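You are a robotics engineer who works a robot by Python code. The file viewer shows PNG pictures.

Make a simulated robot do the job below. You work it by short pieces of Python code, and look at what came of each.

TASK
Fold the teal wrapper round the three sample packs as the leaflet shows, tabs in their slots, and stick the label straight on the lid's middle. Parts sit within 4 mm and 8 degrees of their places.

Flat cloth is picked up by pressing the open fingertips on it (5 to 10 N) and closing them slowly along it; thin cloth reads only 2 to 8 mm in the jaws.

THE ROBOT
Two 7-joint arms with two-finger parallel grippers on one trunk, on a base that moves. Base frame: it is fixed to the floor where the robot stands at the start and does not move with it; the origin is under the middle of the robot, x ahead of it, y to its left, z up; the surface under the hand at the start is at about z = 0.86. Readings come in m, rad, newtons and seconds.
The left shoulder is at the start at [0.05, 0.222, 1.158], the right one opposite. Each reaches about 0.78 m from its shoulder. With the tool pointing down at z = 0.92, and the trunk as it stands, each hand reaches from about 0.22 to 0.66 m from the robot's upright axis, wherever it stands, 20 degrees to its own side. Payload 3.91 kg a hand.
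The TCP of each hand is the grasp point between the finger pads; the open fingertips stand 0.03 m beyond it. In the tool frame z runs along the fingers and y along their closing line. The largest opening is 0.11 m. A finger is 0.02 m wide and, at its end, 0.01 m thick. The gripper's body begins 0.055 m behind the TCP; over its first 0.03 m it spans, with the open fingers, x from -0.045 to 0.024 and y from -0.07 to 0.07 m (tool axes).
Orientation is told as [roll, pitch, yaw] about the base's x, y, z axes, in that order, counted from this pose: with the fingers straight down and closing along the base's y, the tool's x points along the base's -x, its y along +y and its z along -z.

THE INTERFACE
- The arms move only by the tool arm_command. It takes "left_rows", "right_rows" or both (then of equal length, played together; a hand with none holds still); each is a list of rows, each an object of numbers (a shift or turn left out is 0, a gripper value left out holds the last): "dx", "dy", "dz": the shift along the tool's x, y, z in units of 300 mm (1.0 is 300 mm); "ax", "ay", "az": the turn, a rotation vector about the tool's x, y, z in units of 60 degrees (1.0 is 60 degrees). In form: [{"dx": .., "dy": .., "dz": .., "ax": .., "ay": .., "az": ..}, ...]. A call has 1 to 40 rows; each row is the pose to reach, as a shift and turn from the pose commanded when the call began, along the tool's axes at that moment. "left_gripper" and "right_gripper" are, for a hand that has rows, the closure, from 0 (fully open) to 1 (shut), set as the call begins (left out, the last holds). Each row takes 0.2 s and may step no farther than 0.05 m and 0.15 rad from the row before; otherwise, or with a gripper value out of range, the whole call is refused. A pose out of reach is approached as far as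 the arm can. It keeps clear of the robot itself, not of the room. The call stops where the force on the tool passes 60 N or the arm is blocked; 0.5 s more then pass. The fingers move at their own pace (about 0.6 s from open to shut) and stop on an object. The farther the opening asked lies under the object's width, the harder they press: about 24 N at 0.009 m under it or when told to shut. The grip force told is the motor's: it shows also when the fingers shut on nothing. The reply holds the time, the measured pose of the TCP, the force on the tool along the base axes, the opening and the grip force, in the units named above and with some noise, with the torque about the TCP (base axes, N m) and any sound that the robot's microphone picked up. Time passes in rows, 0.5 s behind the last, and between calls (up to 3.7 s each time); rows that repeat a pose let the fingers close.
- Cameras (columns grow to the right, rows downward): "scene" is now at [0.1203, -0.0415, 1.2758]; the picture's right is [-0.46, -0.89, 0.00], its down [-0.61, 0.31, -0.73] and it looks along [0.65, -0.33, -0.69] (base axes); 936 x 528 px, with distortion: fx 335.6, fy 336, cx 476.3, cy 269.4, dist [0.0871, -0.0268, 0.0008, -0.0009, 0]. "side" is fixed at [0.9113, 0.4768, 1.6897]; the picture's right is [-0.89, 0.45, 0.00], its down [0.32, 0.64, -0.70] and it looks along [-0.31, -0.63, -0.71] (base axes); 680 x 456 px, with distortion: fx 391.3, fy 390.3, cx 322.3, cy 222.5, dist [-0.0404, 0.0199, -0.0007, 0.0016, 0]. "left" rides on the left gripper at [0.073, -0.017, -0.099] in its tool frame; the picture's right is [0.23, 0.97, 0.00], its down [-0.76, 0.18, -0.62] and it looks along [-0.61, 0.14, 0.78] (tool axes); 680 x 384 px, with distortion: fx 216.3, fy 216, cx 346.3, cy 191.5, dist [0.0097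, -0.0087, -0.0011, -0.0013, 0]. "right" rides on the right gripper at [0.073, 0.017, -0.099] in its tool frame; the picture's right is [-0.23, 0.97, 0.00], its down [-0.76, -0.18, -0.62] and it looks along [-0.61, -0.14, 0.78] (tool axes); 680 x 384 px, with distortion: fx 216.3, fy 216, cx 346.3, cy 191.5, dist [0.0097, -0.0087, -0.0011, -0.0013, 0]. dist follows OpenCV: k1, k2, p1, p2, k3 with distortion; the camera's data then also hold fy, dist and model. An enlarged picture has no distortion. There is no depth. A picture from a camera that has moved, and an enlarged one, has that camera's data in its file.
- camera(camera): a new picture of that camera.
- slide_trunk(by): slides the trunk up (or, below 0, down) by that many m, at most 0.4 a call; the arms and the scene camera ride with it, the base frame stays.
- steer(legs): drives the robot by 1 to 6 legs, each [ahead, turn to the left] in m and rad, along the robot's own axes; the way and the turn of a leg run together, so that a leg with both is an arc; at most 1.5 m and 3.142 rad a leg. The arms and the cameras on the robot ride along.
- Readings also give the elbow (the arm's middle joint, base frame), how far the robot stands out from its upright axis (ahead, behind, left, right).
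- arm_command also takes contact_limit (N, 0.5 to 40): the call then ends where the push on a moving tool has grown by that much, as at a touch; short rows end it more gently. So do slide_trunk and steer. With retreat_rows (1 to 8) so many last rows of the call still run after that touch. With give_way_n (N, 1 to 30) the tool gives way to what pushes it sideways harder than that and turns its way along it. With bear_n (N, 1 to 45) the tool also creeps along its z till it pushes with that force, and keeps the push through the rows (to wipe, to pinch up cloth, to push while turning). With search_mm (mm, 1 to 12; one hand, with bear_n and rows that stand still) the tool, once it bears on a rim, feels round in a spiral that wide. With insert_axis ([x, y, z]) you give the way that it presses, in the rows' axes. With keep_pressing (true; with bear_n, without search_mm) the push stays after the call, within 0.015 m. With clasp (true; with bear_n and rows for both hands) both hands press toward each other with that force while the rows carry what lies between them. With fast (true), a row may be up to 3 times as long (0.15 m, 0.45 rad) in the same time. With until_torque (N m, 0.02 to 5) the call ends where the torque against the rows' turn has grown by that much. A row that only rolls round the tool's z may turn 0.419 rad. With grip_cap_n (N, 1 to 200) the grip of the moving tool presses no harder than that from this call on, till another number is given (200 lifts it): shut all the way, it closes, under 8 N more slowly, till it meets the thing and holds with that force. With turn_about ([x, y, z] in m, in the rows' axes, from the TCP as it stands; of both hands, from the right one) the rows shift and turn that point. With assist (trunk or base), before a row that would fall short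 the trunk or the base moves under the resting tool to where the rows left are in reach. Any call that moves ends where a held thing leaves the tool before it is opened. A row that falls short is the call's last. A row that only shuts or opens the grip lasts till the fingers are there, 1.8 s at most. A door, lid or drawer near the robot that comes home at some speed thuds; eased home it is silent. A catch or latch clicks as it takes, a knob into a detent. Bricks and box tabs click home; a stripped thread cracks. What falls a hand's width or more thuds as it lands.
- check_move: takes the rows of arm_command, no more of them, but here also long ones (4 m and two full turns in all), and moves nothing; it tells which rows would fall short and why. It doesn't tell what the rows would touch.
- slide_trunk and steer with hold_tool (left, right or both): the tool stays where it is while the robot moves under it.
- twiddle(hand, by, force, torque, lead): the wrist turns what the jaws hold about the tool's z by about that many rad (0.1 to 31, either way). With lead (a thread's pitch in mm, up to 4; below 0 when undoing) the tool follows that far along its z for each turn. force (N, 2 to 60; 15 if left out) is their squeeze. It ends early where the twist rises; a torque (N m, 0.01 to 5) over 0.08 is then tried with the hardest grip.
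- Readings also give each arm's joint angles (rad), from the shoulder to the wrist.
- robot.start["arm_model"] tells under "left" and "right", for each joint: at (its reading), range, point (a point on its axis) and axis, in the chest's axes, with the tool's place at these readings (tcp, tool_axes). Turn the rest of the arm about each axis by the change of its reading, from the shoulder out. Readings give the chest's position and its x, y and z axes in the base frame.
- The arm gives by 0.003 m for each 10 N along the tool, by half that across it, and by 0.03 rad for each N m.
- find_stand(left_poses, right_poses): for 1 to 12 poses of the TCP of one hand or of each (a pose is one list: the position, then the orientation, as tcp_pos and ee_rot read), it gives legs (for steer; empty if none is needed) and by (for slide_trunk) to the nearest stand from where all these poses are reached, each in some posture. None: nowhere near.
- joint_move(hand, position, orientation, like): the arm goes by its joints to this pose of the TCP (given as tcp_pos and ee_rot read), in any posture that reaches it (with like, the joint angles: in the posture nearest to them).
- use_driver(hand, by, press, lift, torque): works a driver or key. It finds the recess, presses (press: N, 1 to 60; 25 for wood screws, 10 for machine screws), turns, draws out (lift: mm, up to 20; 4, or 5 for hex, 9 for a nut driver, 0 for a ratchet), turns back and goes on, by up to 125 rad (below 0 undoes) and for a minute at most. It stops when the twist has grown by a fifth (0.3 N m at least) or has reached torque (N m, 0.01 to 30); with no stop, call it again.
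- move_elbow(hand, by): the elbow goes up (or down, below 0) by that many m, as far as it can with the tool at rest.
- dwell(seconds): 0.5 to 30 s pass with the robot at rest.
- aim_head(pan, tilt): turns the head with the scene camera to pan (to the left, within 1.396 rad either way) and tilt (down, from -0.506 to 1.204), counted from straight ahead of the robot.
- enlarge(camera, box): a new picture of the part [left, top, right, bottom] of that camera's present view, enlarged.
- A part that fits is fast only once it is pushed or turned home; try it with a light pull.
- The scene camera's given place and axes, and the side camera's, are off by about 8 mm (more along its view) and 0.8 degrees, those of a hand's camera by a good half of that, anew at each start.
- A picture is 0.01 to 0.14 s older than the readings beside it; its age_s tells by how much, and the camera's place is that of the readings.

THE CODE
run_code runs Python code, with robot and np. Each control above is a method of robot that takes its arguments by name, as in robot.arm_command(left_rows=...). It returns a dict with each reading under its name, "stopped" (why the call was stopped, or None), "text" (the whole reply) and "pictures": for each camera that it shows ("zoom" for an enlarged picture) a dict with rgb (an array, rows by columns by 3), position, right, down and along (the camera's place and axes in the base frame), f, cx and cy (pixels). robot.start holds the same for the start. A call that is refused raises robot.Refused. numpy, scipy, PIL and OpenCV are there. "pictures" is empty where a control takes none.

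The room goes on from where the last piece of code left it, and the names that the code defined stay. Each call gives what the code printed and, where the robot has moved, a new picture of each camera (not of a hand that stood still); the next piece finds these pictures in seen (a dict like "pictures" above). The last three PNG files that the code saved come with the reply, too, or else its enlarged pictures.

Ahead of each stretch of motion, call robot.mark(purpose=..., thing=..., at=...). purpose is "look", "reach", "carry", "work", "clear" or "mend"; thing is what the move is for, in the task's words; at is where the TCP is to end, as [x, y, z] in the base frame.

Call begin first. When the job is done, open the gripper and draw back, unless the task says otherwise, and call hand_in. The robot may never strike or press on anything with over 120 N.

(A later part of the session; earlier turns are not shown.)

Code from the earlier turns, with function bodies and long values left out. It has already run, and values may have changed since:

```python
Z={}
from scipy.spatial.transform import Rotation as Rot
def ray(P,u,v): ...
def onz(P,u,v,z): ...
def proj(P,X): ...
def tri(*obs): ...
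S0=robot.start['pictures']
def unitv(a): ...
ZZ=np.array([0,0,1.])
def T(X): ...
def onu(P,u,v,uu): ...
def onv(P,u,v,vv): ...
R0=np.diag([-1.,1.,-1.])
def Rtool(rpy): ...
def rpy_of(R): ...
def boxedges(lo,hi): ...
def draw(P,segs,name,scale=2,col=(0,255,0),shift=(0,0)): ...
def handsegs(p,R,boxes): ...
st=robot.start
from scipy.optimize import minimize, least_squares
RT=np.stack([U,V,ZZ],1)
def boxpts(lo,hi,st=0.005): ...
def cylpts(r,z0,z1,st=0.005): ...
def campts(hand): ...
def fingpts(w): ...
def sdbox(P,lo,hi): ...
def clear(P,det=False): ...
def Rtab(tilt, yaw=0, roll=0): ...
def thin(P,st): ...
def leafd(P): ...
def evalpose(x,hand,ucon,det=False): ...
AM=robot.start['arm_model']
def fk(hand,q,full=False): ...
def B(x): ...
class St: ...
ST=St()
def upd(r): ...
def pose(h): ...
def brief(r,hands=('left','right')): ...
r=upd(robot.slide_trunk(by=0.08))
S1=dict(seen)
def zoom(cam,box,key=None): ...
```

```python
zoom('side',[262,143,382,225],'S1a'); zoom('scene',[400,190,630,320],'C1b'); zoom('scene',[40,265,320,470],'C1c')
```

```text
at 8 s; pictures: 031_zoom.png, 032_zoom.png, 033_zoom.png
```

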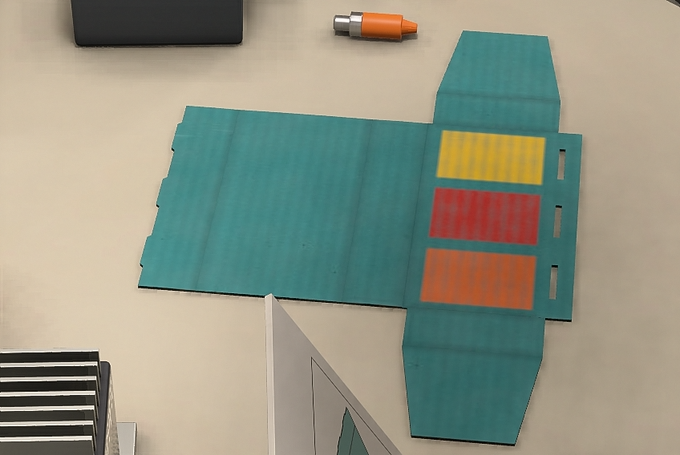

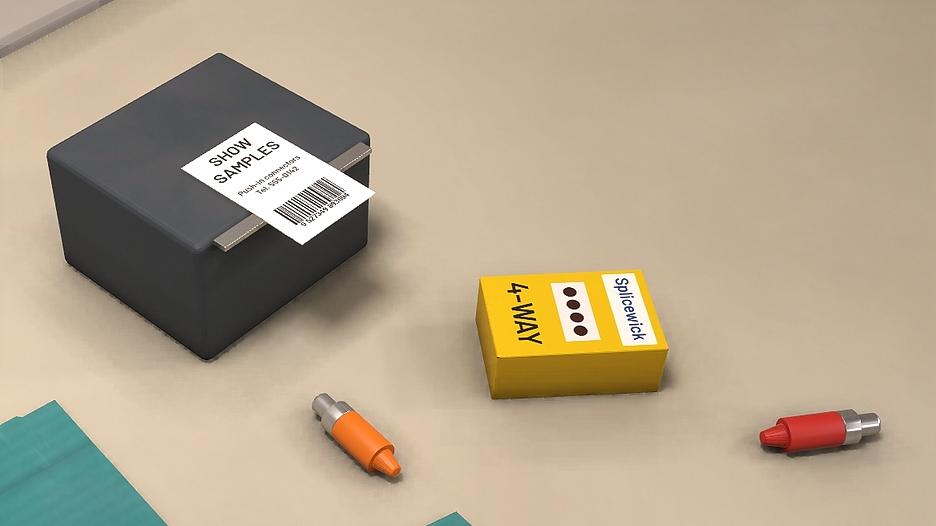

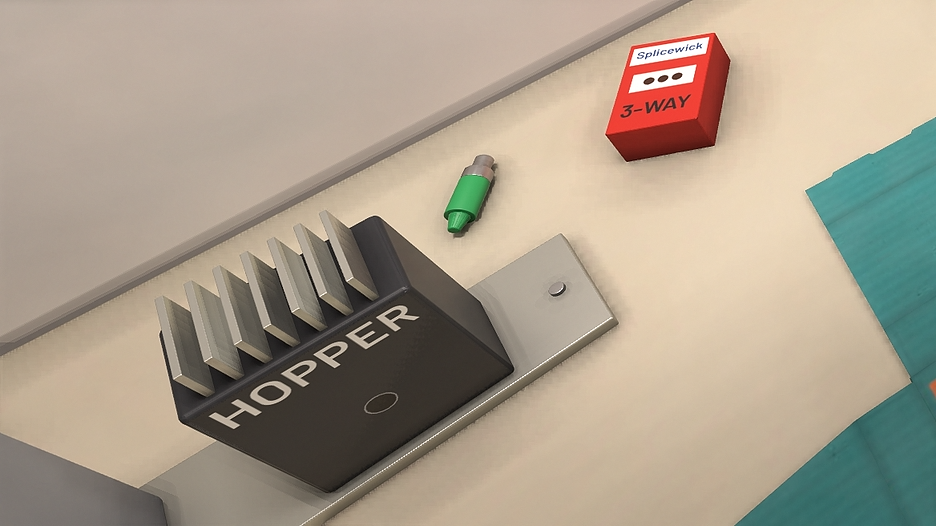

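```python
for k in Z:
    if 'cam' not in Z[k]:
        Z[k]['cam']='scene' if k in('wr','lab','c1','g3','b2') else 'right' if k in('r1','r2') else 'side'
Z['L0']=dict(S0['left'],cam='left');Z['R0']=dict(S0['right'],cam='right')
OBS={
'wr':dict(frontL=(273,415),frontR=(671,441),lidL=(258,97),lidR=(554,111),flapRf=(892,412),flapRb=(846,323),flapLf=(51,357),flapLb=(62,276),notchL=(266,270),notchR=(618,293)),
'r1':dict(frontL=(474,145),frontR=(273,58),lidL=(359,368),lidR=(208,324),flapRf=(126,41),flapRb=(120,121),flapLf=(558,217),notchL=(422,247),notchR=(241,180)),
'S1a':dict(frontL=(571,319),frontR=(583,135),lidL=(138,286),lidR=(187,106),flapRf=(548,36),flapRb=(463,31),flapLf=(516,443),flapLb=(411,436),notchL=(406,307),notchR=(433,124),leafTR=(273,295)),
'L1a':dict(lidL=(457,374),lidR=(258,366),flapRf=(50,23),flapRb=(78,130),flapLf=(651,57),flapLb=(626,158),notchL=(476,171),notchR=(231,157)),
'C1a':dict(frontL=(423,416),frontR=(645,240),lidL=(263,135),lidR=(457,31),flapRf=(723,136),flapRb=(674,91),flapLf=(231,506),flapLb=(197,417),notchL=(350,292),notchR=(564,149)),
'R1a':dict(frontR=(188,94),lidL=(410,304),lidR=(215,373),flapRf=(62,194),flapRb=(77,257),flapLb=(605,29),notchL=(435,119),notchR=(199,221)),
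'lab':dict(lTL=(330,114),lTR=(420,111),lBR=(507,194),lBL=(406,197),Ya=(568,321),Yb=(541,375),Yc=(762,388),Yd=(747,451),Yb0=(511,420),Yd0=(705,497)),
'C1b':dict(lTL=(182,163),lTR=(255,123),lBR=(375,193),lBL=(303,244),Ya=(480,277),Yb=(497,356),Yc=(640,269),Yd=(668,349),Yb0=(492,399),Yd0=(659,391)),
'r2':dict(lTL=(386,321),lTR=(331,312),lBR=(315,238),lBL=(376,250),Ya=(297,160),Yb=(332,123),Yc=(200,73),Yd=(237,27),Yb0=(351,116)),
'side':dict(lTL=(314,110),lTR=(315,89),lBR=(376,89),lBL=(377,110),Ya=(409,108),Yb=(442,122),Yc=(446,84),Yd=(479,97),Ra=(196,323),Rb=(227,294),Rc=(139,297),Rd=(170,269)),
'C1c':dict(Ra=(605,135),Rb=(698,120),Rc=(629,39),Rd=(716,33),Ra0=(627,161),Rb0=(714,145)),
'c1':dict(Ra=(689,314),Rb=(769,333),Rc=(746,263),Rd=(820,280),Ra0=(687,355),Rb0=(763,376),fBR=(210,133),fTR=(191,56),leafTR=(135,11)),
'L1c':dict(Oa=(501,126),Ob=(379,130),Ob0=(333,98),chBR=(121,313),fBR=(178,332),fBL=(499,313),ybBR=(457,121),ftFR=(52,113)),
'L1b':dict(fTL=(458,300),fTR=(305,309)),
'L1d':dict(ybFR=(288,184),leafTR=(563,252)),
's4':dict(Oa=(303,284),Ob=(321,198),Ob0=(329,222),ybBR=(412,52),ybFR=(510,51)),
's7':dict(chBR=(228,107),fBR=(219,114),fBL=(177,322),fTR=(205,59),fTL=(160,270),ftFR=(290,313)),
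}
CAMS=['scene','side','left','right']
CAL=np.zeros((4,6))
def cor(P,cal=None,cam=None):
    c=(CAL if cal is None else cal)[CAMS.index(cam or P['cam'])]
    M=np.stack([P['right'],P['down'],P['along']],1)
    u_,_,vt=np.linalg.svd(M);M=u_@vt
    M2=M@Rot.from_rotvec(c[3:]).as_matrix()
    return {**P,'position':np.array(P['position'])+M@c[:3],'right':M2[:,0],'down':M2[:,1],'along':M2[:,2]}
WPTS=['frontL','frontR','lidL','lidR','flapRf','flapRb','flapLf','flapLb','notchL','notchR']
hp0={h:(np.array(st[h+'_tcp_pos']),Rtool(st[h+'_ee_rot'])) for h in('left','right')}
ANCH=[('g1','left',(0,.065,.03),(356,421)),('g2','right',(0,.065,.03),(318,442)),('g1','left',(-.022,.055,-.055),(346,297)),('g2','right',(-.022,.055,-.055),(297,319))]
SCR=[('L0','left',[(196,230),(274,243),(438,268),(497,276)]),('R0','right',[(153,301),(223,293),(430,267),(532,254)]),('g3','left',[(666,143),(586,153),(368,183),(266,196)])]
EXTRA=[]
def BA(verbose=True):
    global CAL,PT,ZW
    names=sorted({n for o in OBS.values() for n in o})
    X0=np.array([tri(*[(cor(Z[k]),*o[n]) for k,o in OBS.items() if n in o])[0] for n in names])
    keys=list(OBS)
    def f(x,det=False):
        cal=x[:24].reshape(4,6);zw=x[24];s=x[25:29];X=x[29:29+3*len(names)].reshape(-1,3);dp=x[29+3*len(names):].reshape(-1,3);r=[];D={}
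        for j,(k,o) in enumerate(OBS.items()):
            P=cor(Z[k],cal);e=proj(P,X[[names.index(n) for n in o]]+dp[j])-np.array(list(o.values()));r.append(e.ravel()/1.0);D[k]=dict(zip(o,np.round(e,1).tolist()))
        r.append(dp.ravel()/0.0005)
        for k,h,pt,uv in ANCH:
            e=proj(cor(Z[k],cal),hp0[h][0]+hp0[h][1]@np.array(pt))[0]-uv;r.append(e/2.5);D['a'+k+str(pt)]=e
        for k,h,uv in SCR:
            pts=np.array([[s[0],y,s[1]] for y in(-s[3],-s[2],s[2],s[3])])@hp0[h][1].T+hp0[h][0]
            e=proj(cor(Z[k],cal),pts)-uv;r.append(e.ravel()/(4 if k=='g3' else 1.0));D['s'+k]=e.round(1).tolist()
        r.append([(s[0]-0.0235)/0.002,(s[1]+0.064)/0.003])
        r.append(np.array([X[names.index(n),2]-zw for n in WPTS])/0.0007);r.append([(zw-0.862)/0.006])
        sg=np.array([[.005,.005,.008,.009,.009,.009]]*2+[[.003,.003,.0045,.005,.005,.005]]*2)
        r.append((cal/sg).ravel())
        for g in EXTRA: r.append(np.atleast_1d(g(dict(zip(names,X)),zw,cal)))
        return D if det else np.concatenate([np.ravel(a) for a in r])
    x0=np.concatenate([CAL.ravel(),[0.862,0.0235,-0.064,0.025,0.045],X0.ravel(),np.zeros(3*len(keys))])
    s=least_squares(f,x0,loss='soft_l1',f_scale=2,x_scale=0.001)
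    CAL=s.x[:24].reshape(4,6);ZW=s.x[24];PT=dict(zip(names,s.x[29:29+3*len(names)].reshape(-1,3)))
    sd_=np.sqrt(np.diag(np.linalg.inv(s.jac.T@s.jac)))
    if verbose:
        print('cost',s.cost,len(s.fun),'zw',ZW,sd_[24],s.x[25:29]);print(CAL*1e3);print(sd_[:24].reshape(4,6)*1e3)
        for i,n in enumerate(names): print(n,T(PT[n]),(sd_[29+3*i:32+3*i]*1e3).round(1))
        for k,v in f(s.x,True).items(): print(k,v)
BA()
```

```text
cost 84.94864465304993 390 zw 0.8623700368005668 0.0013422716756778961 [ 0.0232 -0.066   0.0253  0.0459]
[[ -3.0729   6.0618  11.9394 -19.1462  -1.7947   8.3872]
 [ -1.3446  -4.345    0.5134   0.1239   1.2339   1.1322]
 [  1.6073   1.7219  -5.6981  -7.7184  -4.6637 -10.057 ]
 [ -0.6305  -1.1855   6.6636   6.4745   3.9712   0.3349]]
[[0.8749 1.2417 0.9228 1.6633 1.8967 1.2245]
 [1.9972 1.5327 3.1402 1.6228 1.7333 2.0176]
 [0.428  1.0434 1.0848 2.3576 2.1022 1.4591]
 [0.3603 1.0382 1.0583 2.027  1.6789 1.2612]]
Oa [0.8365 0.4244 0.8914] [2.2 1.5 1.7]
Ob [0.8341 0.3698 0.891 ] [2.2 1.4 1.6]
Ob0 [0.8345 0.3705 0.8628] [2.2 1.4 1.7]
Ra [ 0.8232 -0.0611  0.8915] [1.8 1.3 1.6]
Ra0 [ 0.8268 -0.0617  0.8604] [3.5 2.  2.8]
Rb [ 0.793  -0.1071  0.8923] [1.7 1.3 1.7]
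Rb0 [ 0.7957 -0.1067  0.862 ] [3.2 2.1 2.8]
Rc [ 0.8909 -0.105   0.8927] [2.1 1.7 1.9]
Rd [ 0.8605 -0.1504  0.892 ] [1.8 1.5 1.7]
Ya [ 0.5803 -0.4818  0.8899] [1.  1.9 1.9]
Yb [ 0.5409 -0.444   0.8906] [0.9 1.8 1.9]
Yb0 [ 0.5411 -0.4444  0.8615] [1.  1.9 2.1]
Yc [ 0.5255 -0.538   0.8913] [0.9 2.2 2.1]
Yd [ 0.4855 -0.5001  0.8919] [0.9 1.8 1.9]
Yd0 [ 0.4852 -0.5007  0.8628] [0.9 2.4 2.3]
chBR [0.844  0.1989 0.9887] [1.8 1.1 1.4]
fBL [0.844  0.3356 1.0012] [2.  1.3 1.5]
fBR [0.8441 0.2139 1.0009] [1.8 1.1 1.4]
fTL [0.844  0.3353 1.0402] [2.  1.3 1.5]
fTR [0.8432 0.2147 1.0423] [1.8 1.1 1.3]
flapLb [ 0.5644 -0.005   0.8621] [1.1 0.7 1.4]
flapLf [0.5087 0.0027 0.8625] [1.  0.6 1.3]
flapRb [ 0.5105 -0.38    0.8624] [0.8 0.9 1.4]
flapRf [ 0.4554 -0.3718  0.8623] [0.7 0.8 1.4]
frontL [ 0.4683 -0.0954  0.862 ] [0.9 0.6 1.4]
frontR [ 0.4437 -0.2661  0.8623] [0.7 0.7 1.4]
ftFR [0.8292 0.236  0.864 ] [2.  1.3 1.7]
lBL [ 0.6248 -0.4029  0.9357] [1.1 1.6 1.7]
lBR [ 0.6245 -0.4527  0.9359] [1.1 1.8 1.8]
lTL [ 0.7051 -0.4037  0.9372] [1.3 1.9 1.8]
lTR [ 0.7037 -0.4521  0.9374] [1.3 2.  1.8]
leafTR [0.6345 0.1734 1.1239] [1.2 0.8 1.2]
lidL [ 0.7162 -0.1305  0.8626] [1.3 1.  1.4]
lidR [ 0.6915 -0.3022  0.8627] [1.1 1.1 1.5]
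notchL [ 0.562  -0.1084  0.8626] [1.  0.7 1.4]
notchR [ 0.5368 -0.2802  0.8622] [0.9 0.8 1.4]
ybBR [0.7758 0.3137 0.9609] [1.9 1.3 1.4]
ybFR [0.7172 0.3129 0.9579] [1.8 1.2 1.4]
wr {'frontL': [0.4, -0.8], 'frontR': [0.0, 0.0], 'lidL': [-0.6, -0.2], 'lidR': [-0.3, 0.1], 'flapRf': [0.4, -0.7], 'flapRb': [-0.8, 0.3], 'flapLf': [0.3, -0.5], 'flapLb': [-0.4, 0.3], 'notchL': [-0.3, 1.4], 'notchR': [1.4, 0.6]}
r1 {'frontL': [0.1, -0.1], 'frontR': [-0.4, 0.2], 'lidL': [0.1, 0.4], 'lidR': [-0.7, 0.2], 'flapRf': [0.3, -0.5], 'flapRb': [-0.4, -0.7], 'flapLf': [-0.0, -0.4], 'notchL': [0.1, -0.1], 'notchR': [0.9, 0.6]}
S1a {'frontL': [0.7, 0.6], 'frontR': [-0.4, -0.6], 'lidL': [0.1, 0.4], 'lidR': [-0.1, 0.2], 'flapRf': [-0.2, 0.5], 'flapRb': [0.4, -0.5], 'flapLf': [-0.2, 0.4], 'flapLb': [0.6, -0.1], 'notchL': [0.3, -0.1], 'notchR': [-0.5, -0.5], 'leafTR': [-0.2, 0.0]}
L1a {'lidL': [-1.0, -0.6], 'lidR': [0.3, -1.5], 'flapRf': [-0.4, 0.5], 'flapRb': [-0.2, -0.2], 'flapLf': [0.1, -0.1], 'flapLb': [0.1, 1.0], 'notchL': [1.6, 0.5], 'notchR': [0.1, 0.7]}
C1a {'frontL': [-0.2, -0.1], 'frontR': [-0.3, 0.9], 'lidL': [0.2, 0.2], 'lidR': [-0.2, -0.2], 'flapRf': [-0.5, 0.4], 'flapRb': [-0.7, 0.1], 'flapLf': [0.2, 0.2], 'flapLb': [0.7, -0.3], 'notchL': [1.1, -1.1], 'notchR': [-0.5, 0.3]}
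R1a {'frontR': [-0.1, -0.3], 'lidL': [-0.1, 0.4], 'lidR': [-0.3, 0.7], 'flapRf': [-0.3, -0.8], 'flapRb': [-0.1, 1.2], 'flapLb': [0.5, 0.1], 'notchL': [0.6, 0.9], 'notchR': [0.2, -1.1]}
lab {'lTL': [1.2, -0.8], 'lTR': [0.7, 0.4], 'lBR': [-0.8, -0.1], 'lBL': [0.8, 0.1], 'Ya': [-0.3, 0.3], 'Yb': [1.1, -0.1], 'Yc': [-0.3, 0.2], 'Yd': [-1.2, -0.3], 'Yb0': [-0.6, 0.1], 'Yd0': [0.3, 0.0]}
C1b {'lTL': [-0.2, 2.9], 'lTR': [0.1, -0.5], 'lBR': [0.4, -0.4], 'lBL': [-0.9, -0.2], 'Ya': [0.4, 0.1], 'Yb': [0.2, 0.1], 'Yc': [0.3, 0.3], 'Yd': [0.0, -0.4], 'Yb0': [0.1, -0.8], 'Yd0': [-0.4, 0.2]}
r2 {'lTL': [-0.1, 0.8], 'lTR': [1.5, 0.5], 'lBR': [-0.5, -0.2], 'lBL': [0.4, -1.1], 'Ya': [-0.3, 1.2], 'Yb': [2.2, 0.2], 'Yc': [-0.8, 1.9], 'Yd': [-1.4, -1.3], 'Yb0': [0.1, -1.1]}
side {'lTL': [-1.1, -0.1], 'lTR': [-0.0, 0.3], 'lBR': [0.4, 0.2], 'lBL': [-0.3, 0.2], 'Ya': [0.7, -0.4], 'Yb': [-1.5, 0.1], 'Yc': [2.1, -0.1], 'Yd': [0.2, 0.8], 'Ra': [-0.2, -0.1], 'Rb': [0.6, -0.5], 'Rc': [-1.3, -0.8], 'Rd': [0.6, 0.4]}
C1c {'Ra': [0.3, 0.3], 'Rb': [-0.6, -1.7], 'Rc': [2.3, 5.5], 'Rd': [-1.0, -0.9], 'Ra0': [-0.3, 0.0], 'Rb0': [-0.5, 0.1]}
c1 {'Ra': [-0.2, -0.3], 'Rb': [-0.3, 1.7], 'Rc': [-0.8, -2.6], 'Rd': [0.5, 0.8], 'Ra0': [0.3, 0.2], 'Rb0': [0.5, 0.2], 'fBR': [0.8, 0.3], 'fTR': [-0.2, 0.4], 'leafTR': [-0.7, -1.3]}
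L1c {'Oa': [-0.0, 0.1], 'Ob': [-0.0, 0.2], 'Ob0': [0.0, -0.2], 'chBR': [-0.1, 0.5], 'fBR': [0.4, 0.4], 'fBL': [-0.2, 0.7], 'ybBR': [0.0, -0.0], 'ftFR': [0.3, -1.8]}
L1b {'fTL': [0.2, -0.7], 'fTR': [0.1, 0.0]}
L1d {'ybFR': [-0.0, 0.3], 'leafTR': [-0.4, -0.7]}
s4 {'Oa': [0.1, 0.1], 'Ob': [0.3, 0.1], 'Ob0': [-0.2, -0.1], 'ybBR': [-0.1, -0.0], 'ybFR': [0.5, 0.2]}
s7 {'chBR': [0.5, 0.4], 'fBR': [0.1, 0.3], 'fBL': [0.7, 0.4], 'fTR': [-0.2, -0.4], 'fTL': [-0.3, -0.2], 'ftFR': [-1.7, -0.8]}
ag1(0, 0.065, 0.03) [-0.1346 -1.3926]
ag2(0, 0.065, 0.03) [ 1.76  -0.023]
ag1(-0.022, 0.055, -0.055) [-1.3835 -1.4544]
ag2(-0.022, 0.055, -0.055) [-1.4546  2.117 ]
sL0 [[-0.9, 0.9], [0.4, -0.2], [1.1, -0.5], [-0.3, 0.1]]
sR0 [[0.2, 1.1], [0.3, 0.3], [-0.2, -0.5], [-0.4, -0.8]]
sg3 [[-0.5, -0.9], [-0.2, -0.1], [-1.0, -0.3], [0.5, 0.4]]
at 8 s; pictures: none, as the robot has not moved
```

```python
def camsegs(hand,p,R,lo=(-.013,-.013,-.026),hi=(.013,.013,0.001)):
    s=-1 if hand=='left' else 1
    M=np.stack([[-0.23*s,0.97,0],[-0.76,-0.18*s,-0.62],[-0.61,-0.14*s,0.78]],1);o=np.array([0.073,0.017*s,-0.099])
    return [(p+R@(M@a+o),p+R@(M@b+o)) for a,b in boxedges(lo,hi)]
HB=[((-.01,.055,-.04),(.01,.065,.03)),((-.01,-.065,-.04),(.01,-.055,.03)),((-.023,-.056,-.075),(.023,.056,-.055)),((-.024,-.058,-.103),(.024,.058,-.075)),((-.045,-.019,-.098),(-.024,.019,-.058))]
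p,R=hp0['right']
P=cor(Z['g2']);draw(P,handsegs(p,R,HB)+camsegs('right',p,R),'g2.png',scale=2)
p,R=hp0['left']
P=cor(Z['g1']);draw(P,handsegs(p,R,HB),'g1.png',scale=2)
zoom('side',[295,0,470,175],'g4');p,R=pose('left')
draw(cor(Z['g4']),camsegs('left',p,R),'g4.png',scale=2)
```

```text
at 8 s; pictures: g2.png, g1.png, g4.png
```

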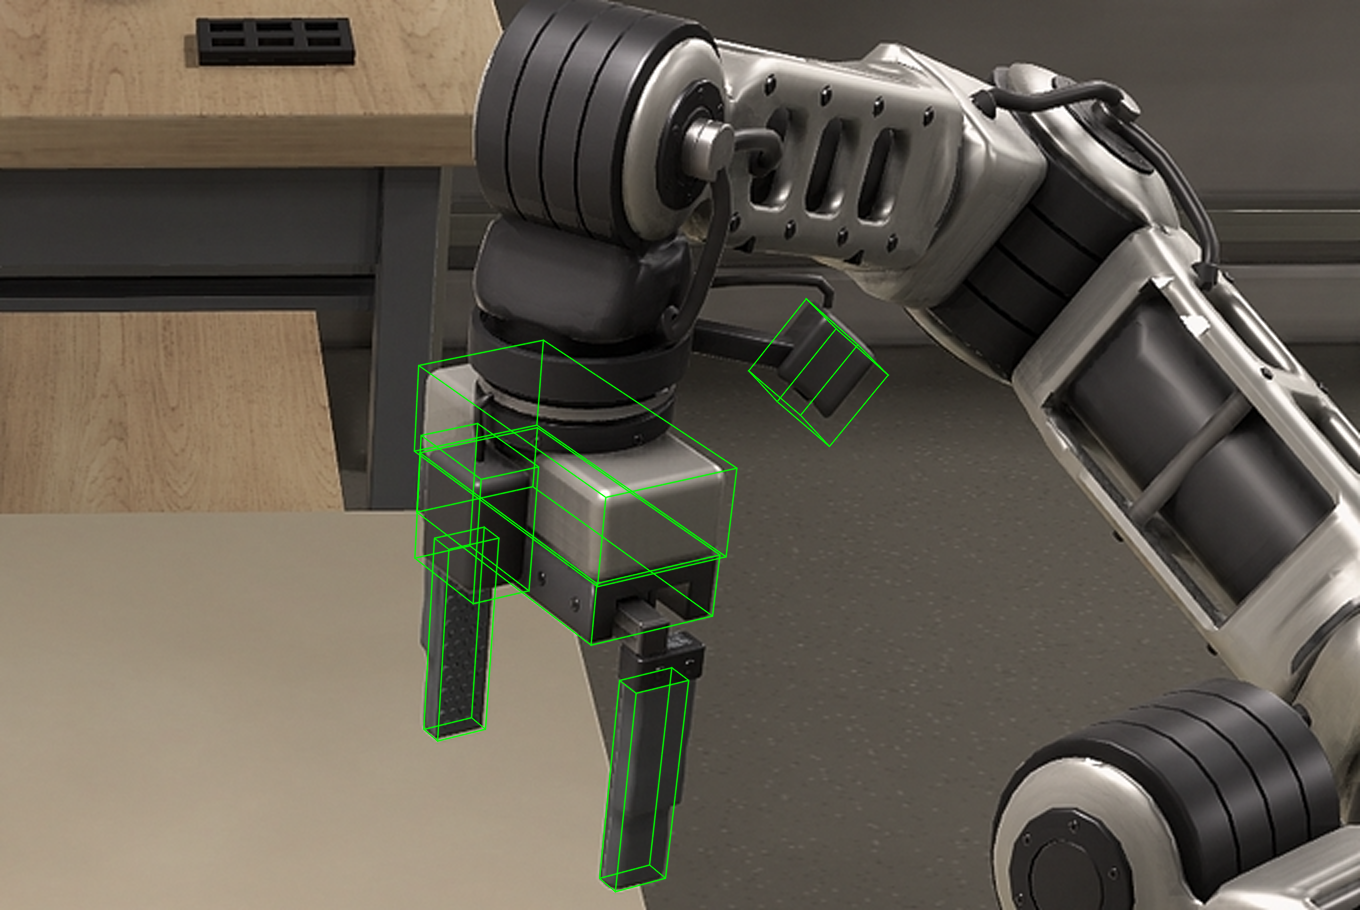

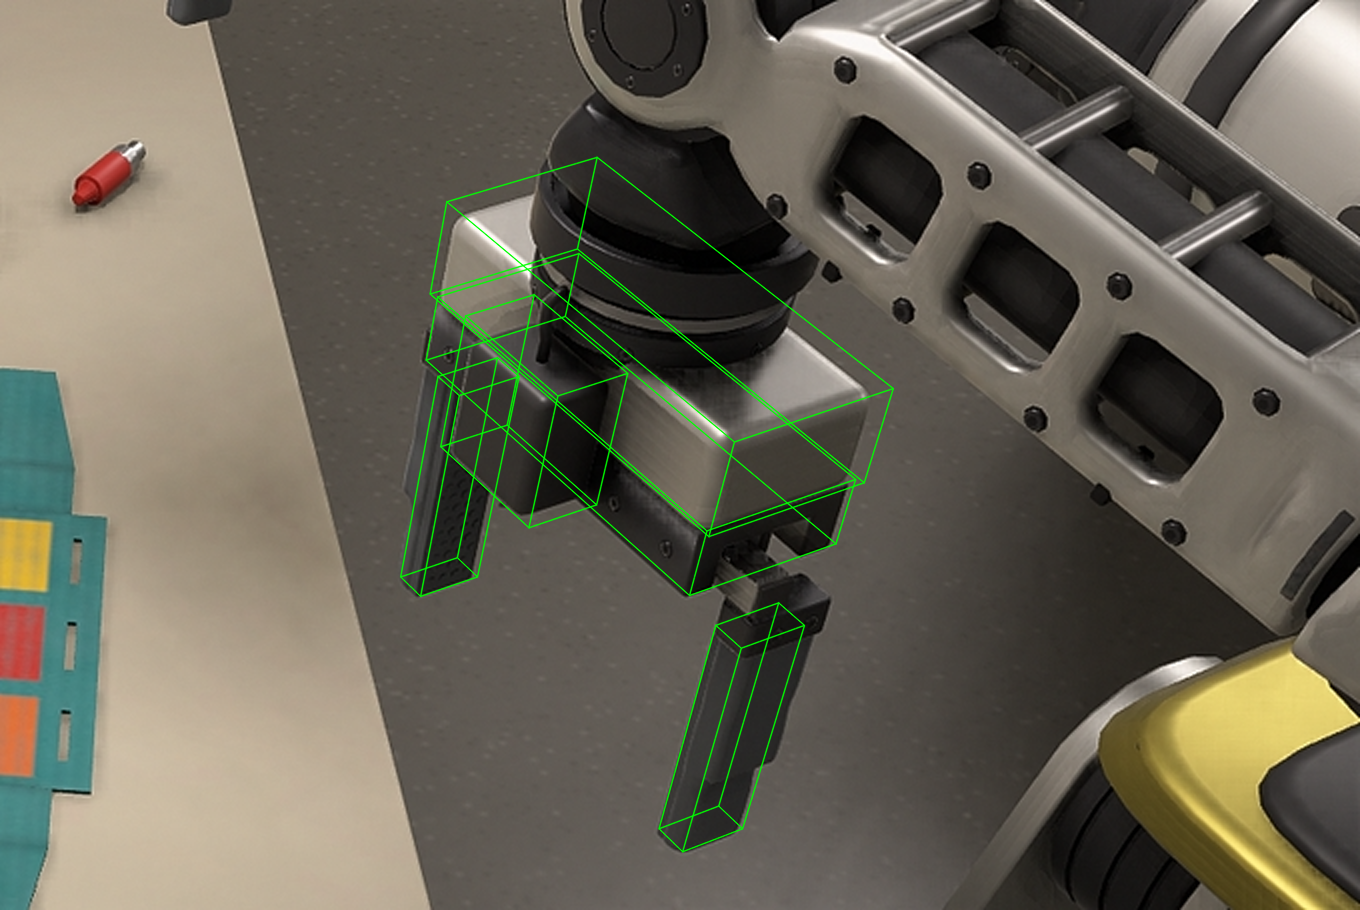

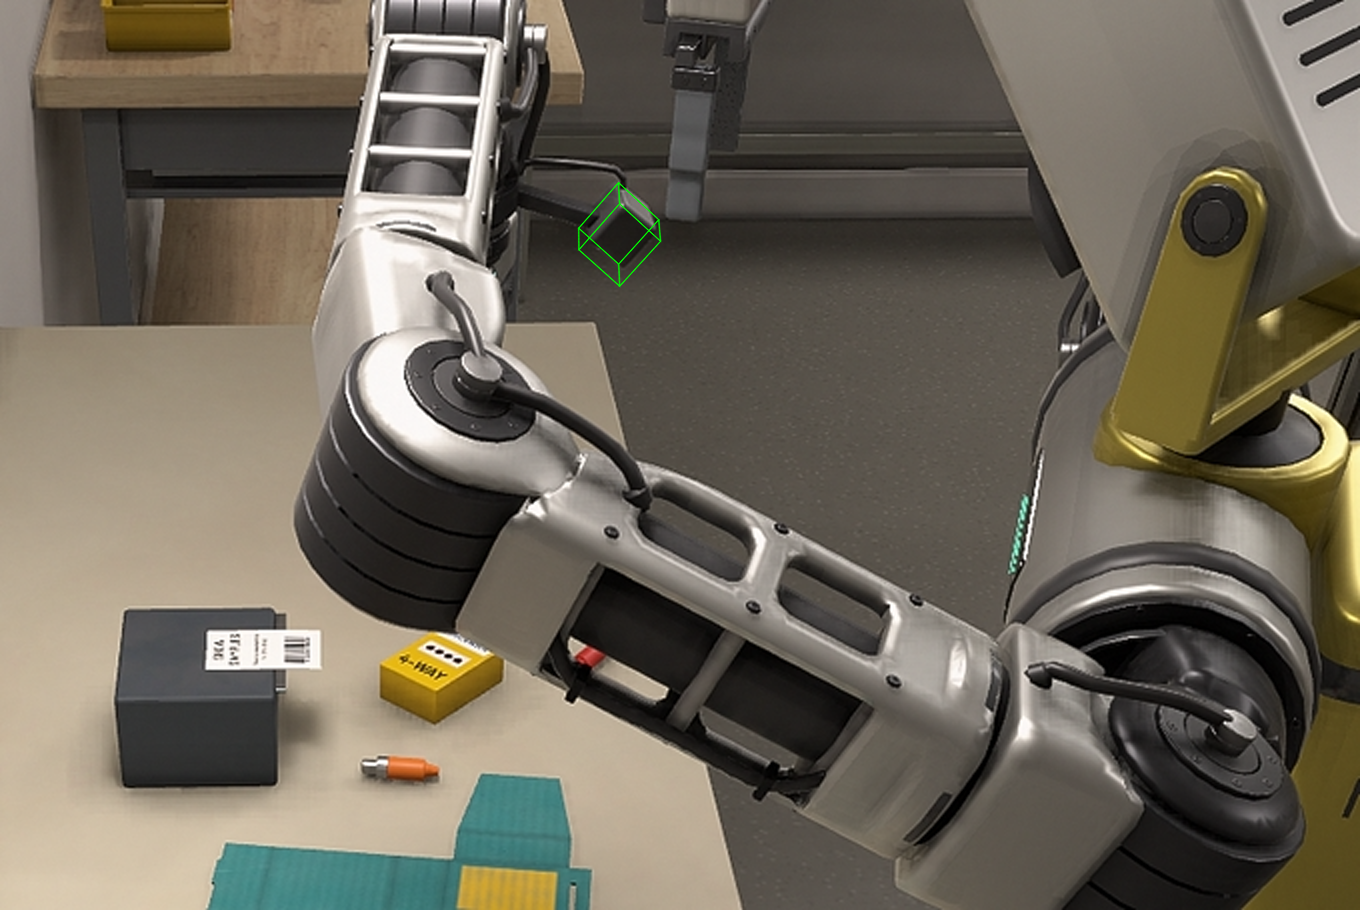

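```python
def dense(poly,st=0.0007):
    poly=np.array(poly,float);out=[]
    for a,b in zip(poly,np.roll(poly,-1,0)): out.append(np.linspace(a,b,int(np.linalg.norm(b-a)/st)+2))
    return np.vstack(out)
def rect(x0,x1,z0,z1): return [(x0,z0),(x1,z0),(x1,z1),(x0,z1)]
c0=np.array([0.073,-0.099]);ca=unitv([-0.61,0.78]);cd=np.array([-ca[1],ca[0]])
H2={'fing':dense(rect(-.0105,.0105,-.055,.03)),'body':dense(rect(-.0235,.0235,-.103,-.055)),'motor':dense(rect(-.045,-.02,-.098,-.058)),
    'cam':dense([c0+ca*a+cd*b for a,b in rect(-.027,-.001,-.013,.013)]),'ring':dense(rect(-.04,.04,-.16,-.112))}
def to2(Pn,u,z,t):
    ex=np.array([-np.cos(t),-np.sin(t)]);ez=np.array([np.sin(t),-np.cos(t)])
    return np.array([u,z])+Pn[:,:1]*ex+Pn[:,1:]*ez
O2={'chart':((.844,.989),(1.2,1.5)),'ybox':((.716,.8),(.776,.960)),'rail':((.708,.8),(.785,.868))}
def cl2(u,z,t,det=False,extra=None):
    d={(k,o):sdbox(to2(Pn,u,z,t),*b).min() for k,Pn in {**H2,**(extra or {})}.items() for o,b in O2.items()}
    return {k:round(v*1e3,1) for k,v in d.items() if v<0.012} if det else min(d.values())
gx,gz=np.meshgrid(np.arange(-.00975,.01,.0005),np.arange(0.00025,.03,.0005));PAD=np.stack([gx.ravel(),gz.ravel()],1)
def area(u,z,t):
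    q=to2(PAD,u,z,t);return ((q[:,0]>0.8355)&(q[:,1]<0.890)).sum()*0.25
cands=[]
for t in np.radians(np.arange(14,30,1.)):
    for u in np.arange(0.815,0.835,0.001):
        for z in np.arange(0.896,0.912,0.001):
            a=area(u,z,t)
            if a>10: cands.append((cl2(u,z,t),a,u,z,t))
cands=np.array(cands)
for c in (0.002,0.003,0.004,0.005,0.006):
    s=cands[cands[:,0]>=c]
    if len(s):
        b=s[np.argmax(s[:,1])];print(c,b[:4],np.degrees(b[4]),'corner',to2(np.array([[-.01,.03]]),*b[2:])[0],cl2(*b[2:],det=True))
```

```text
0.002 [ 0.0022 92.      0.826   0.907 ] 22.0 corner [0.8465 0.8829] {('body', 'ybox'): np.float64(3.0), ('motor', 'chart'): np.float64(2.4), ('cam', 'ybox'): np.float64(2.2)}
at 8 s; pictures: none, as the robot has not moved
```

```python
def chest():
    return np.array(ST.r['chest position']),np.array(ST.r['chest axes']).T
def ik(hand,p,R,q0,sw=None,ch=None):
    c,C=ch or chest();pl=C.T@(p-c);Rl=C.T@R;rg=np.array(AM[hand]['range'])
    def f(q):
        t,Rt,pts,_=fk(hand,q,True);r=[(t-pl)*10,Rot.from_matrix(Rt@Rl.T).as_rotvec()*2]
        r.append([ (swiv(pts)-sw) ] if sw is not None else (q-q0)*0.01)
        return np.concatenate(r)
    s=least_squares(f,np.clip(q0,rg[:,0]+1e-3,rg[:,1]-1e-3),bounds=(rg[:,0],rg[:,1]));return s.x,np.linalg.norm(s.fun[:6])+ (abs(s.fun[6]) if sw is not None else 0)
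def swiv(pts):
    n=unitv(pts[5]-pts[1]);e=pts[3]-pts[1];e=e-n*(e@n);up=unitv(ZZ-n*n[2]);return np.arctan2(e@np.cross(up,n),e@up)  # + = to the left
def armT(hand,q,ch=None):
    c,C=ch or chest();t,Rt,pts,ax=fk(hand,q,True);return (pts@C.T+c)@RT,(ax@C.T)@RT
def leafd(P):
    a=np.array([0.483,0.862]);b=np.array([0.636,1.126]);q=P[:,[0,2]]-a;t=np.clip(q@(b-a)/((b-a)@(b-a)),0,1)
    d=np.linalg.norm(q-t[:,None]*(b-a),axis=1);dv=np.maximum(0,np.maximum(0.17-P[:,1],P[:,1]-0.60))
    return np.hypot(d,dv)-0.003
def forearm_pts(hand,q,ch=None):
    pts,ax=armT(hand,q,ch);a=unitv(pts[4]-pts[5]);y=ax[5];x=np.cross(y,a)
    P=boxpts((-.033,-.041,-0.02),(.033,.041,.29),0.008)
    return P@np.stack([x,y,a],1).T+pts[5]
q0=np.array(ST.r['left_joint angles']);print('swivel now',np.degrees(swiv(fk('left',q0,True)[2])), np.degrees(swiv(fk('right',ST.r['right_joint angles'],True)[2])))
YAWO=np.radians(-2.5)
def Rb(tilt,yaw=0,roll=0): return RT@Rot.from_euler('z',yaw).as_matrix()@Rot.from_euler('x',roll).as_matrix()@Rot.from_euler('y',-tilt).as_matrix()@R0
pG=B([0.826,0.397,0.907]);RG=Rb(np.radians(22))
q=q0
for sw in np.radians([70,60,50,40,30,20,10,0,-10]):
    q,e=ik('left',pG,RG,q,sw);pts,_=armT('left',q)
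    print(round(np.degrees(sw)),q.round(2),round(e,4),'elbow',pts[3],'leaf',leafd(forearm_pts('left',q)).min().round(4))
```

```text
swivel now 83.31184192966221 -87.96912747837465
70 [ 1.32  1.3  -1.78  1.22 -1.6   0.75 -2.82] 0.0 elbow [0.4975 0.4393 1.2071] leaf -0.0029
60 [ 1.63  1.26 -2.23  1.22 -1.46  0.65 -2.83] 0.0 elbow [0.5086 0.432  1.2299] leaf -0.0028
50 [ 1.83  1.19 -2.56  1.22 -1.28  0.55 -2.87] 0.0 elbow [0.5207 0.4208 1.2505] leaf -0.0017
40 [ 1.8   1.15 -2.57  1.17 -1.19  0.54 -2.93] 0.2019 elbow [0.5281 0.4136 1.249 ] leaf -0.0013
30 [ 1.76  1.12 -2.57  1.11 -1.1   0.55 -3.  ] 0.4095 elbow [0.5349 0.4066 1.2461] leaf 0.0024
20 [ 1.74  1.09 -2.57  1.08 -1.07  0.55 -3.  ] 0.6116 elbow [0.5402 0.4009 1.2437] leaf 0.0032
10 [ 1.71  1.07 -2.57  1.05 -1.05  0.55 -3.  ] 0.8166 elbow [0.5451 0.3952 1.2411] leaf 0.0045
0 [ 1.69  1.04 -2.57  1.02 -1.02  0.55 -3.  ] 1.0227 elbow [0.5497 0.3896 1.2382] leaf 0.0047
-10 [ 1.67  1.02 -2.57  0.99 -1.    0.56 -3.  ] 1.2295 elbow [0.5541 0.3839 1.2349] leaf 0.0047
at 8 s; pictures: none, as the robot has not moved
```

```python
rng=np.random.default_rng(0);rgL=np.array(AM['left']['range'])
SOL={}
for swd in (45,35,25,15,0,-15,-30):
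    sols=[]
    for i in range(30):
        q,e=ik('left',pG,RG,rng.uniform(rgL[:,0],rgL[:,1]),np.radians(swd))
        if e<1e-4 and not any(np.abs(q-s).max()<0.05 for s in sols): sols.append(q)
    SOL[swd]=sols
    for q in sols:
        print(swd,q.round(2),'elbow',armT('left',q)[0][3],'leaf',leafd(forearm_pts('left',q)).min().round(4),'lim',np.minimum(q-rgL[:,0],rgL[:,1]-q).min().round(2))
print(robot.check_move.__doc__); print([m for m in dir(robot) if not m.startswith('_')])
```

```text
25 [-1.15  2.19  0.08  1.22  2.53 -0.34 -0.07] elbow [0.5527 0.378  1.2884] leaf 0.0223 lim 0.0
15 [-1.15  2.29 -0.07  1.22 -0.19  0.3   2.78] elbow [0.5651 0.3565 1.297 ] leaf 0.0191 lim 0.0
-30 [1.81 0.44 2.53 1.22 1.32 0.57 1.85] elbow [0.6071 0.2495 1.2826] leaf 0.0259 lim 0.04
-30 [ 1.81  0.45  2.53  1.22 -1.82 -0.57 -1.29] elbow [0.607  0.2496 1.2826] leaf 0.0259 lim 0.04
None
['Refused', 'start']
at 8 s; pictures: none, as the robot has not moved
```

```python
ch0=(np.array(st['chest position']),np.array(st['chest axes']).T)
def fsegs(hand,q,ch):
    pts,ax=armT(hand,q,ch);a=unitv(pts[4]-pts[5]);y=ax[5];x=np.cross(y,a);M=np.stack([x,y,a],1)
    return [(B(M@e0+pts[5]),B(M@e1+pts[5])) for lo,hi in[((-.033,-.041,0),(.033,.041,.1)),((-.033,-.041,.1),(.033,.041,.196))] for e0,e1 in boxedges(lo,hi)]
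draw(cor(Z['g2']),fsegs('right',st['right_joint angles'],ch0),'g2.png')
draw(cor(Z['g1']),fsegs('left',st['left_joint angles'],ch0),'g1.png')
draw(cor(Z['g4']),fsegs('left',ST.r['left_joint angles'],None),'g4.png')
```

```text
at 8 s; pictures: g2.png, g1.png, g4.png
```

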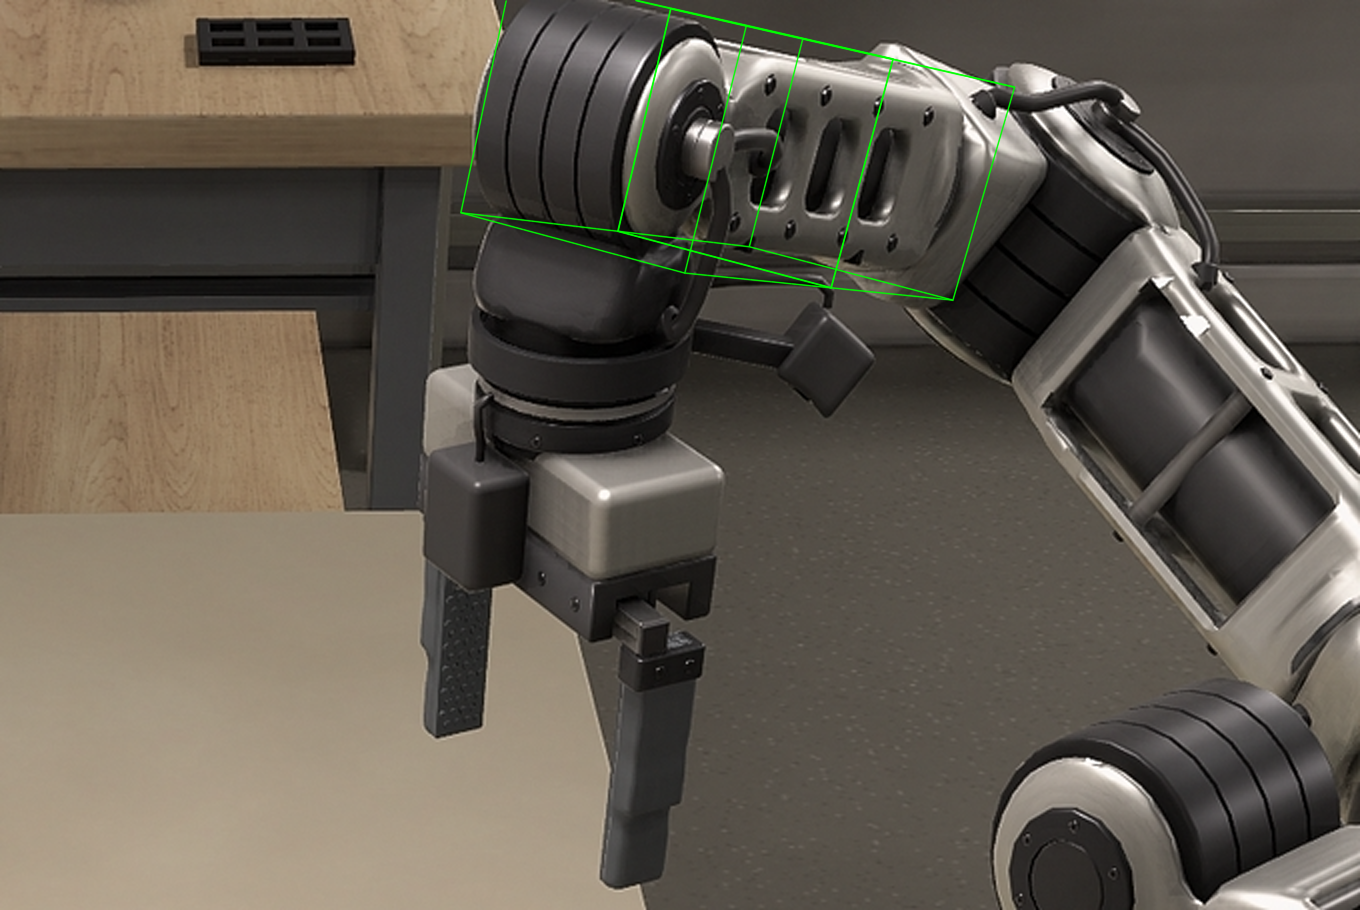

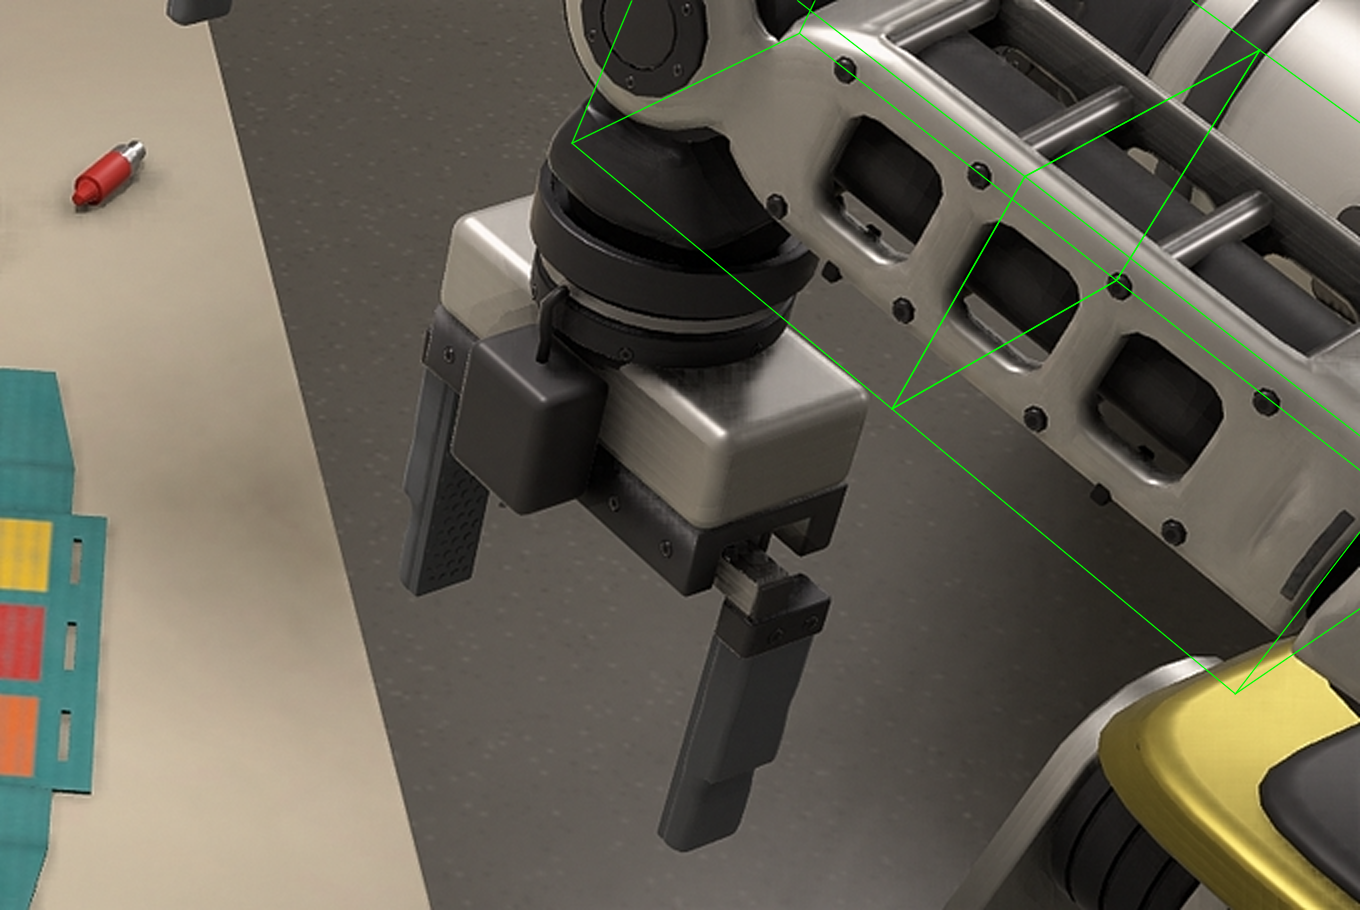

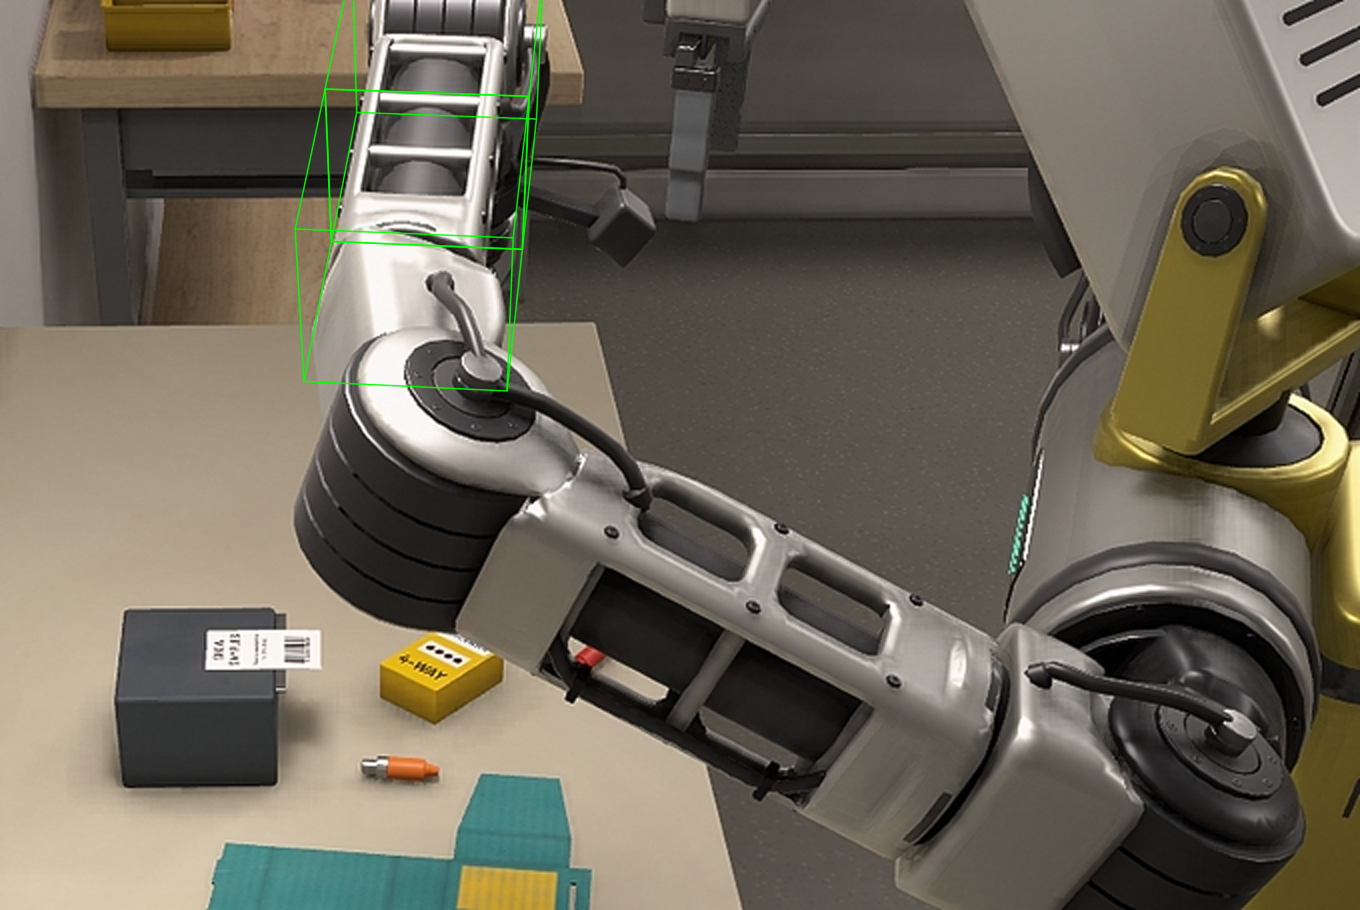

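```python
def chT(u,v,hd,z=1.236): return (B([u,v,z]),RT@Rot.from_euler('z',np.radians(hd)).as_matrix())
def zfk(hand): return 1 if hand=='left' else -1
def aik(hand,p,R,sw,ch):
    # analytic IK, all branches, for swivel sw (+ = elbow to the left)
    c,C=ch;s=zfk(hand);pl=C.T@(p-c);Rl=C.T@R
    S=np.array([0.05,0.2222*s,0]);W=pl-0.19*Rl[:,2];d=np.linalg.norm(W-S)
    a=np.array([0.02,0,-0.2976]);b=np.array([-0.02,0,-0.288]);la,lb=np.linalg.norm(a),np.linalg.norm(b)
    if d>la+lb-1e-4 or d<0.15: return []
    n=(W-S)/d;up=unitv(ZZ-n*n[2]);e=np.cos(sw)*up+np.sin(sw)*np.cross(up,n)
    x=(d*d+la*la-lb*lb)/(2*d);E=S+n*x+e*np.sqrt(la*la-x*x)
    q4=np.pi-np.arccos((la*la+lb*lb-d*d)/(2*la*lb))+np.arctan2(.02,.2976)+np.arctan2(.02,.288)
    R4=Rot.from_rotvec([0,-q4,0]).as_matrix();b2=R4@b
    def fr(u1,u2): u1=unitv(u1);w=unitv(np.cross(u1,u2));return np.stack([u1,w,np.cross(u1,w)],1)
    R3=fr(E-S,W-E)@fr(a,b2).T
    y,x_,z=Rot.from_matrix(R3).as_euler('YXZ');out=[]
    wrap=lambda t:(t+np.pi)%(2*np.pi)-np.pi
    Rw=(R3@R4).T@Rl@R0.T
    z1,y1,z2=Rot.from_matrix(Rw).as_euler('ZYZ');rg=np.array(AM[hand]['range'])
    for (y_,xx,zz) in((y,x_,z),(y+np.pi,np.pi-x_,z+np.pi)):
        for (a1,a2,a3) in((z1,y1,z2),(z1+np.pi,-y1,z2+np.pi)):
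            q=wrap(np.array([-y_,xx*s,zz*s,q4,a1*s,-a2,a3*s]))
            out.append((q,np.minimum(q-rg[:,0],rg[:,1]-q)))
    return out
for q,m in aik('left',pG,RG,np.radians(50),chest()): print(q.round(2),m.min().round(2),np.linalg.norm(chest()[0]+chest()[1]@fk('left',q)[0]-pG))
p,R=pose('right')
for q,m in aik('right',p,R,np.radians(-88),chest()): print(q.round(2),m.min().round(2))
def axd(hand,q,ch):
    pts,_=armT(hand,q,ch);return leafd(np.linspace(pts[5],pts[4]+(pts[4]-pts[5])*0.47,60)).min()+0.003
for hand,vs in(('left',(-0.1,0.01,0.1,0.2,0.3)),('right',(0.3,0.4,0.5))):
  for v in vs:
    row=[]
    for hd in(-45,-35,-19,0,20,35):
        ch=chT(0.195,v,hd);best={}
        for swd in range(-70,71,3):
            for q,m in aik(hand,pG,RG,np.radians(swd),ch):
                if m.min()>0.01:
                    br='B' if q[1]>np.pi/2 else 'A' if q[2]<0 else 'C'
                    best[br]=max(best.get(br,(0,0)),(round(axd(hand,q,ch)*1e3),swd))
        row.append(f"{hd}:"+','.join(f"{k}{b[0]}@{b[1]}" for k,b in sorted(best.items())))
    print(hand,v,' | '.join(row))
```

```text
[ 1.83  1.19 -2.56  1.22  1.86 -0.55  0.28] 0.01 0.00013164242613834557
[ 1.83  1.19 -2.56  1.22 -1.28  0.55 -2.87] 0.01 0.00011379379740307652
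[-1.32  1.96  0.59  1.22  1.86 -0.55  0.28] -0.16 0.00012297605759702425
[-1.32  1.96  0.59  1.22 -1.28  0.55 -2.87] -0.16 0.00023871665933171592
[ 3.    1.18 -2.55  1.77  2.06 -1.89  0.42] -0.03
[ 3.    1.18 -2.55  1.77 -1.08  1.89 -2.72] -0.03
[-0.14  1.96  0.59  1.77  2.06 -1.89  0.42] 0.12
[-0.14  1.96  0.59  1.77 -1.08  1.89 -2.72] 0.12
left -0.1 -45:B78@-25,C80@-37 | -35:B71@-13,C76@-31 | -19:A30@41,C57@-34 | 0: | 20: | 35:
left 0.01 -45:B100@-31,C101@-37 | -35:B93@-22,C94@-28 | -19:A38@50,C78@-28 | 0:A29@38,C40@-37 | 20: | 35:
left 0.1 -45:B104@-25,C105@-37 | -35:B97@-16,C98@-25 | -19:A49@50,B76@14,C80@-31 | 0:A40@38,C47@-37 | 20: | 35:
left 0.2 -45:B104@-10,C104@-10 | -35:A50@65,B98@-4,C96@-25 | -19:A65@47,C73@-37 | 0:A46@38,C42@-40 | 20: | 35:
left 0.3 -45:A67@68,B104@11,C97@-28 | -35:A81@56,B98@17,C84@-34 | -19:A75@44,C60@-40 | 0:A44@38 | 20: | 35:
right 0.3 -45: | -35: | -19: | 0: | 20:A64@-37 | 35:A93@-43,C51@41
right 0.4 -45: | -35: | -19: | 0:A27@-37 | 20:A78@-40 | 35:A94@-49,C68@38
right 0.5 -45: | -35: | -19: | 0:A45@-37 | 20:A75@-46,C61@41 | 35:A81@-55,B98@-13,C84@35
at 8 s; pictures: none, as the robot has not moved
```

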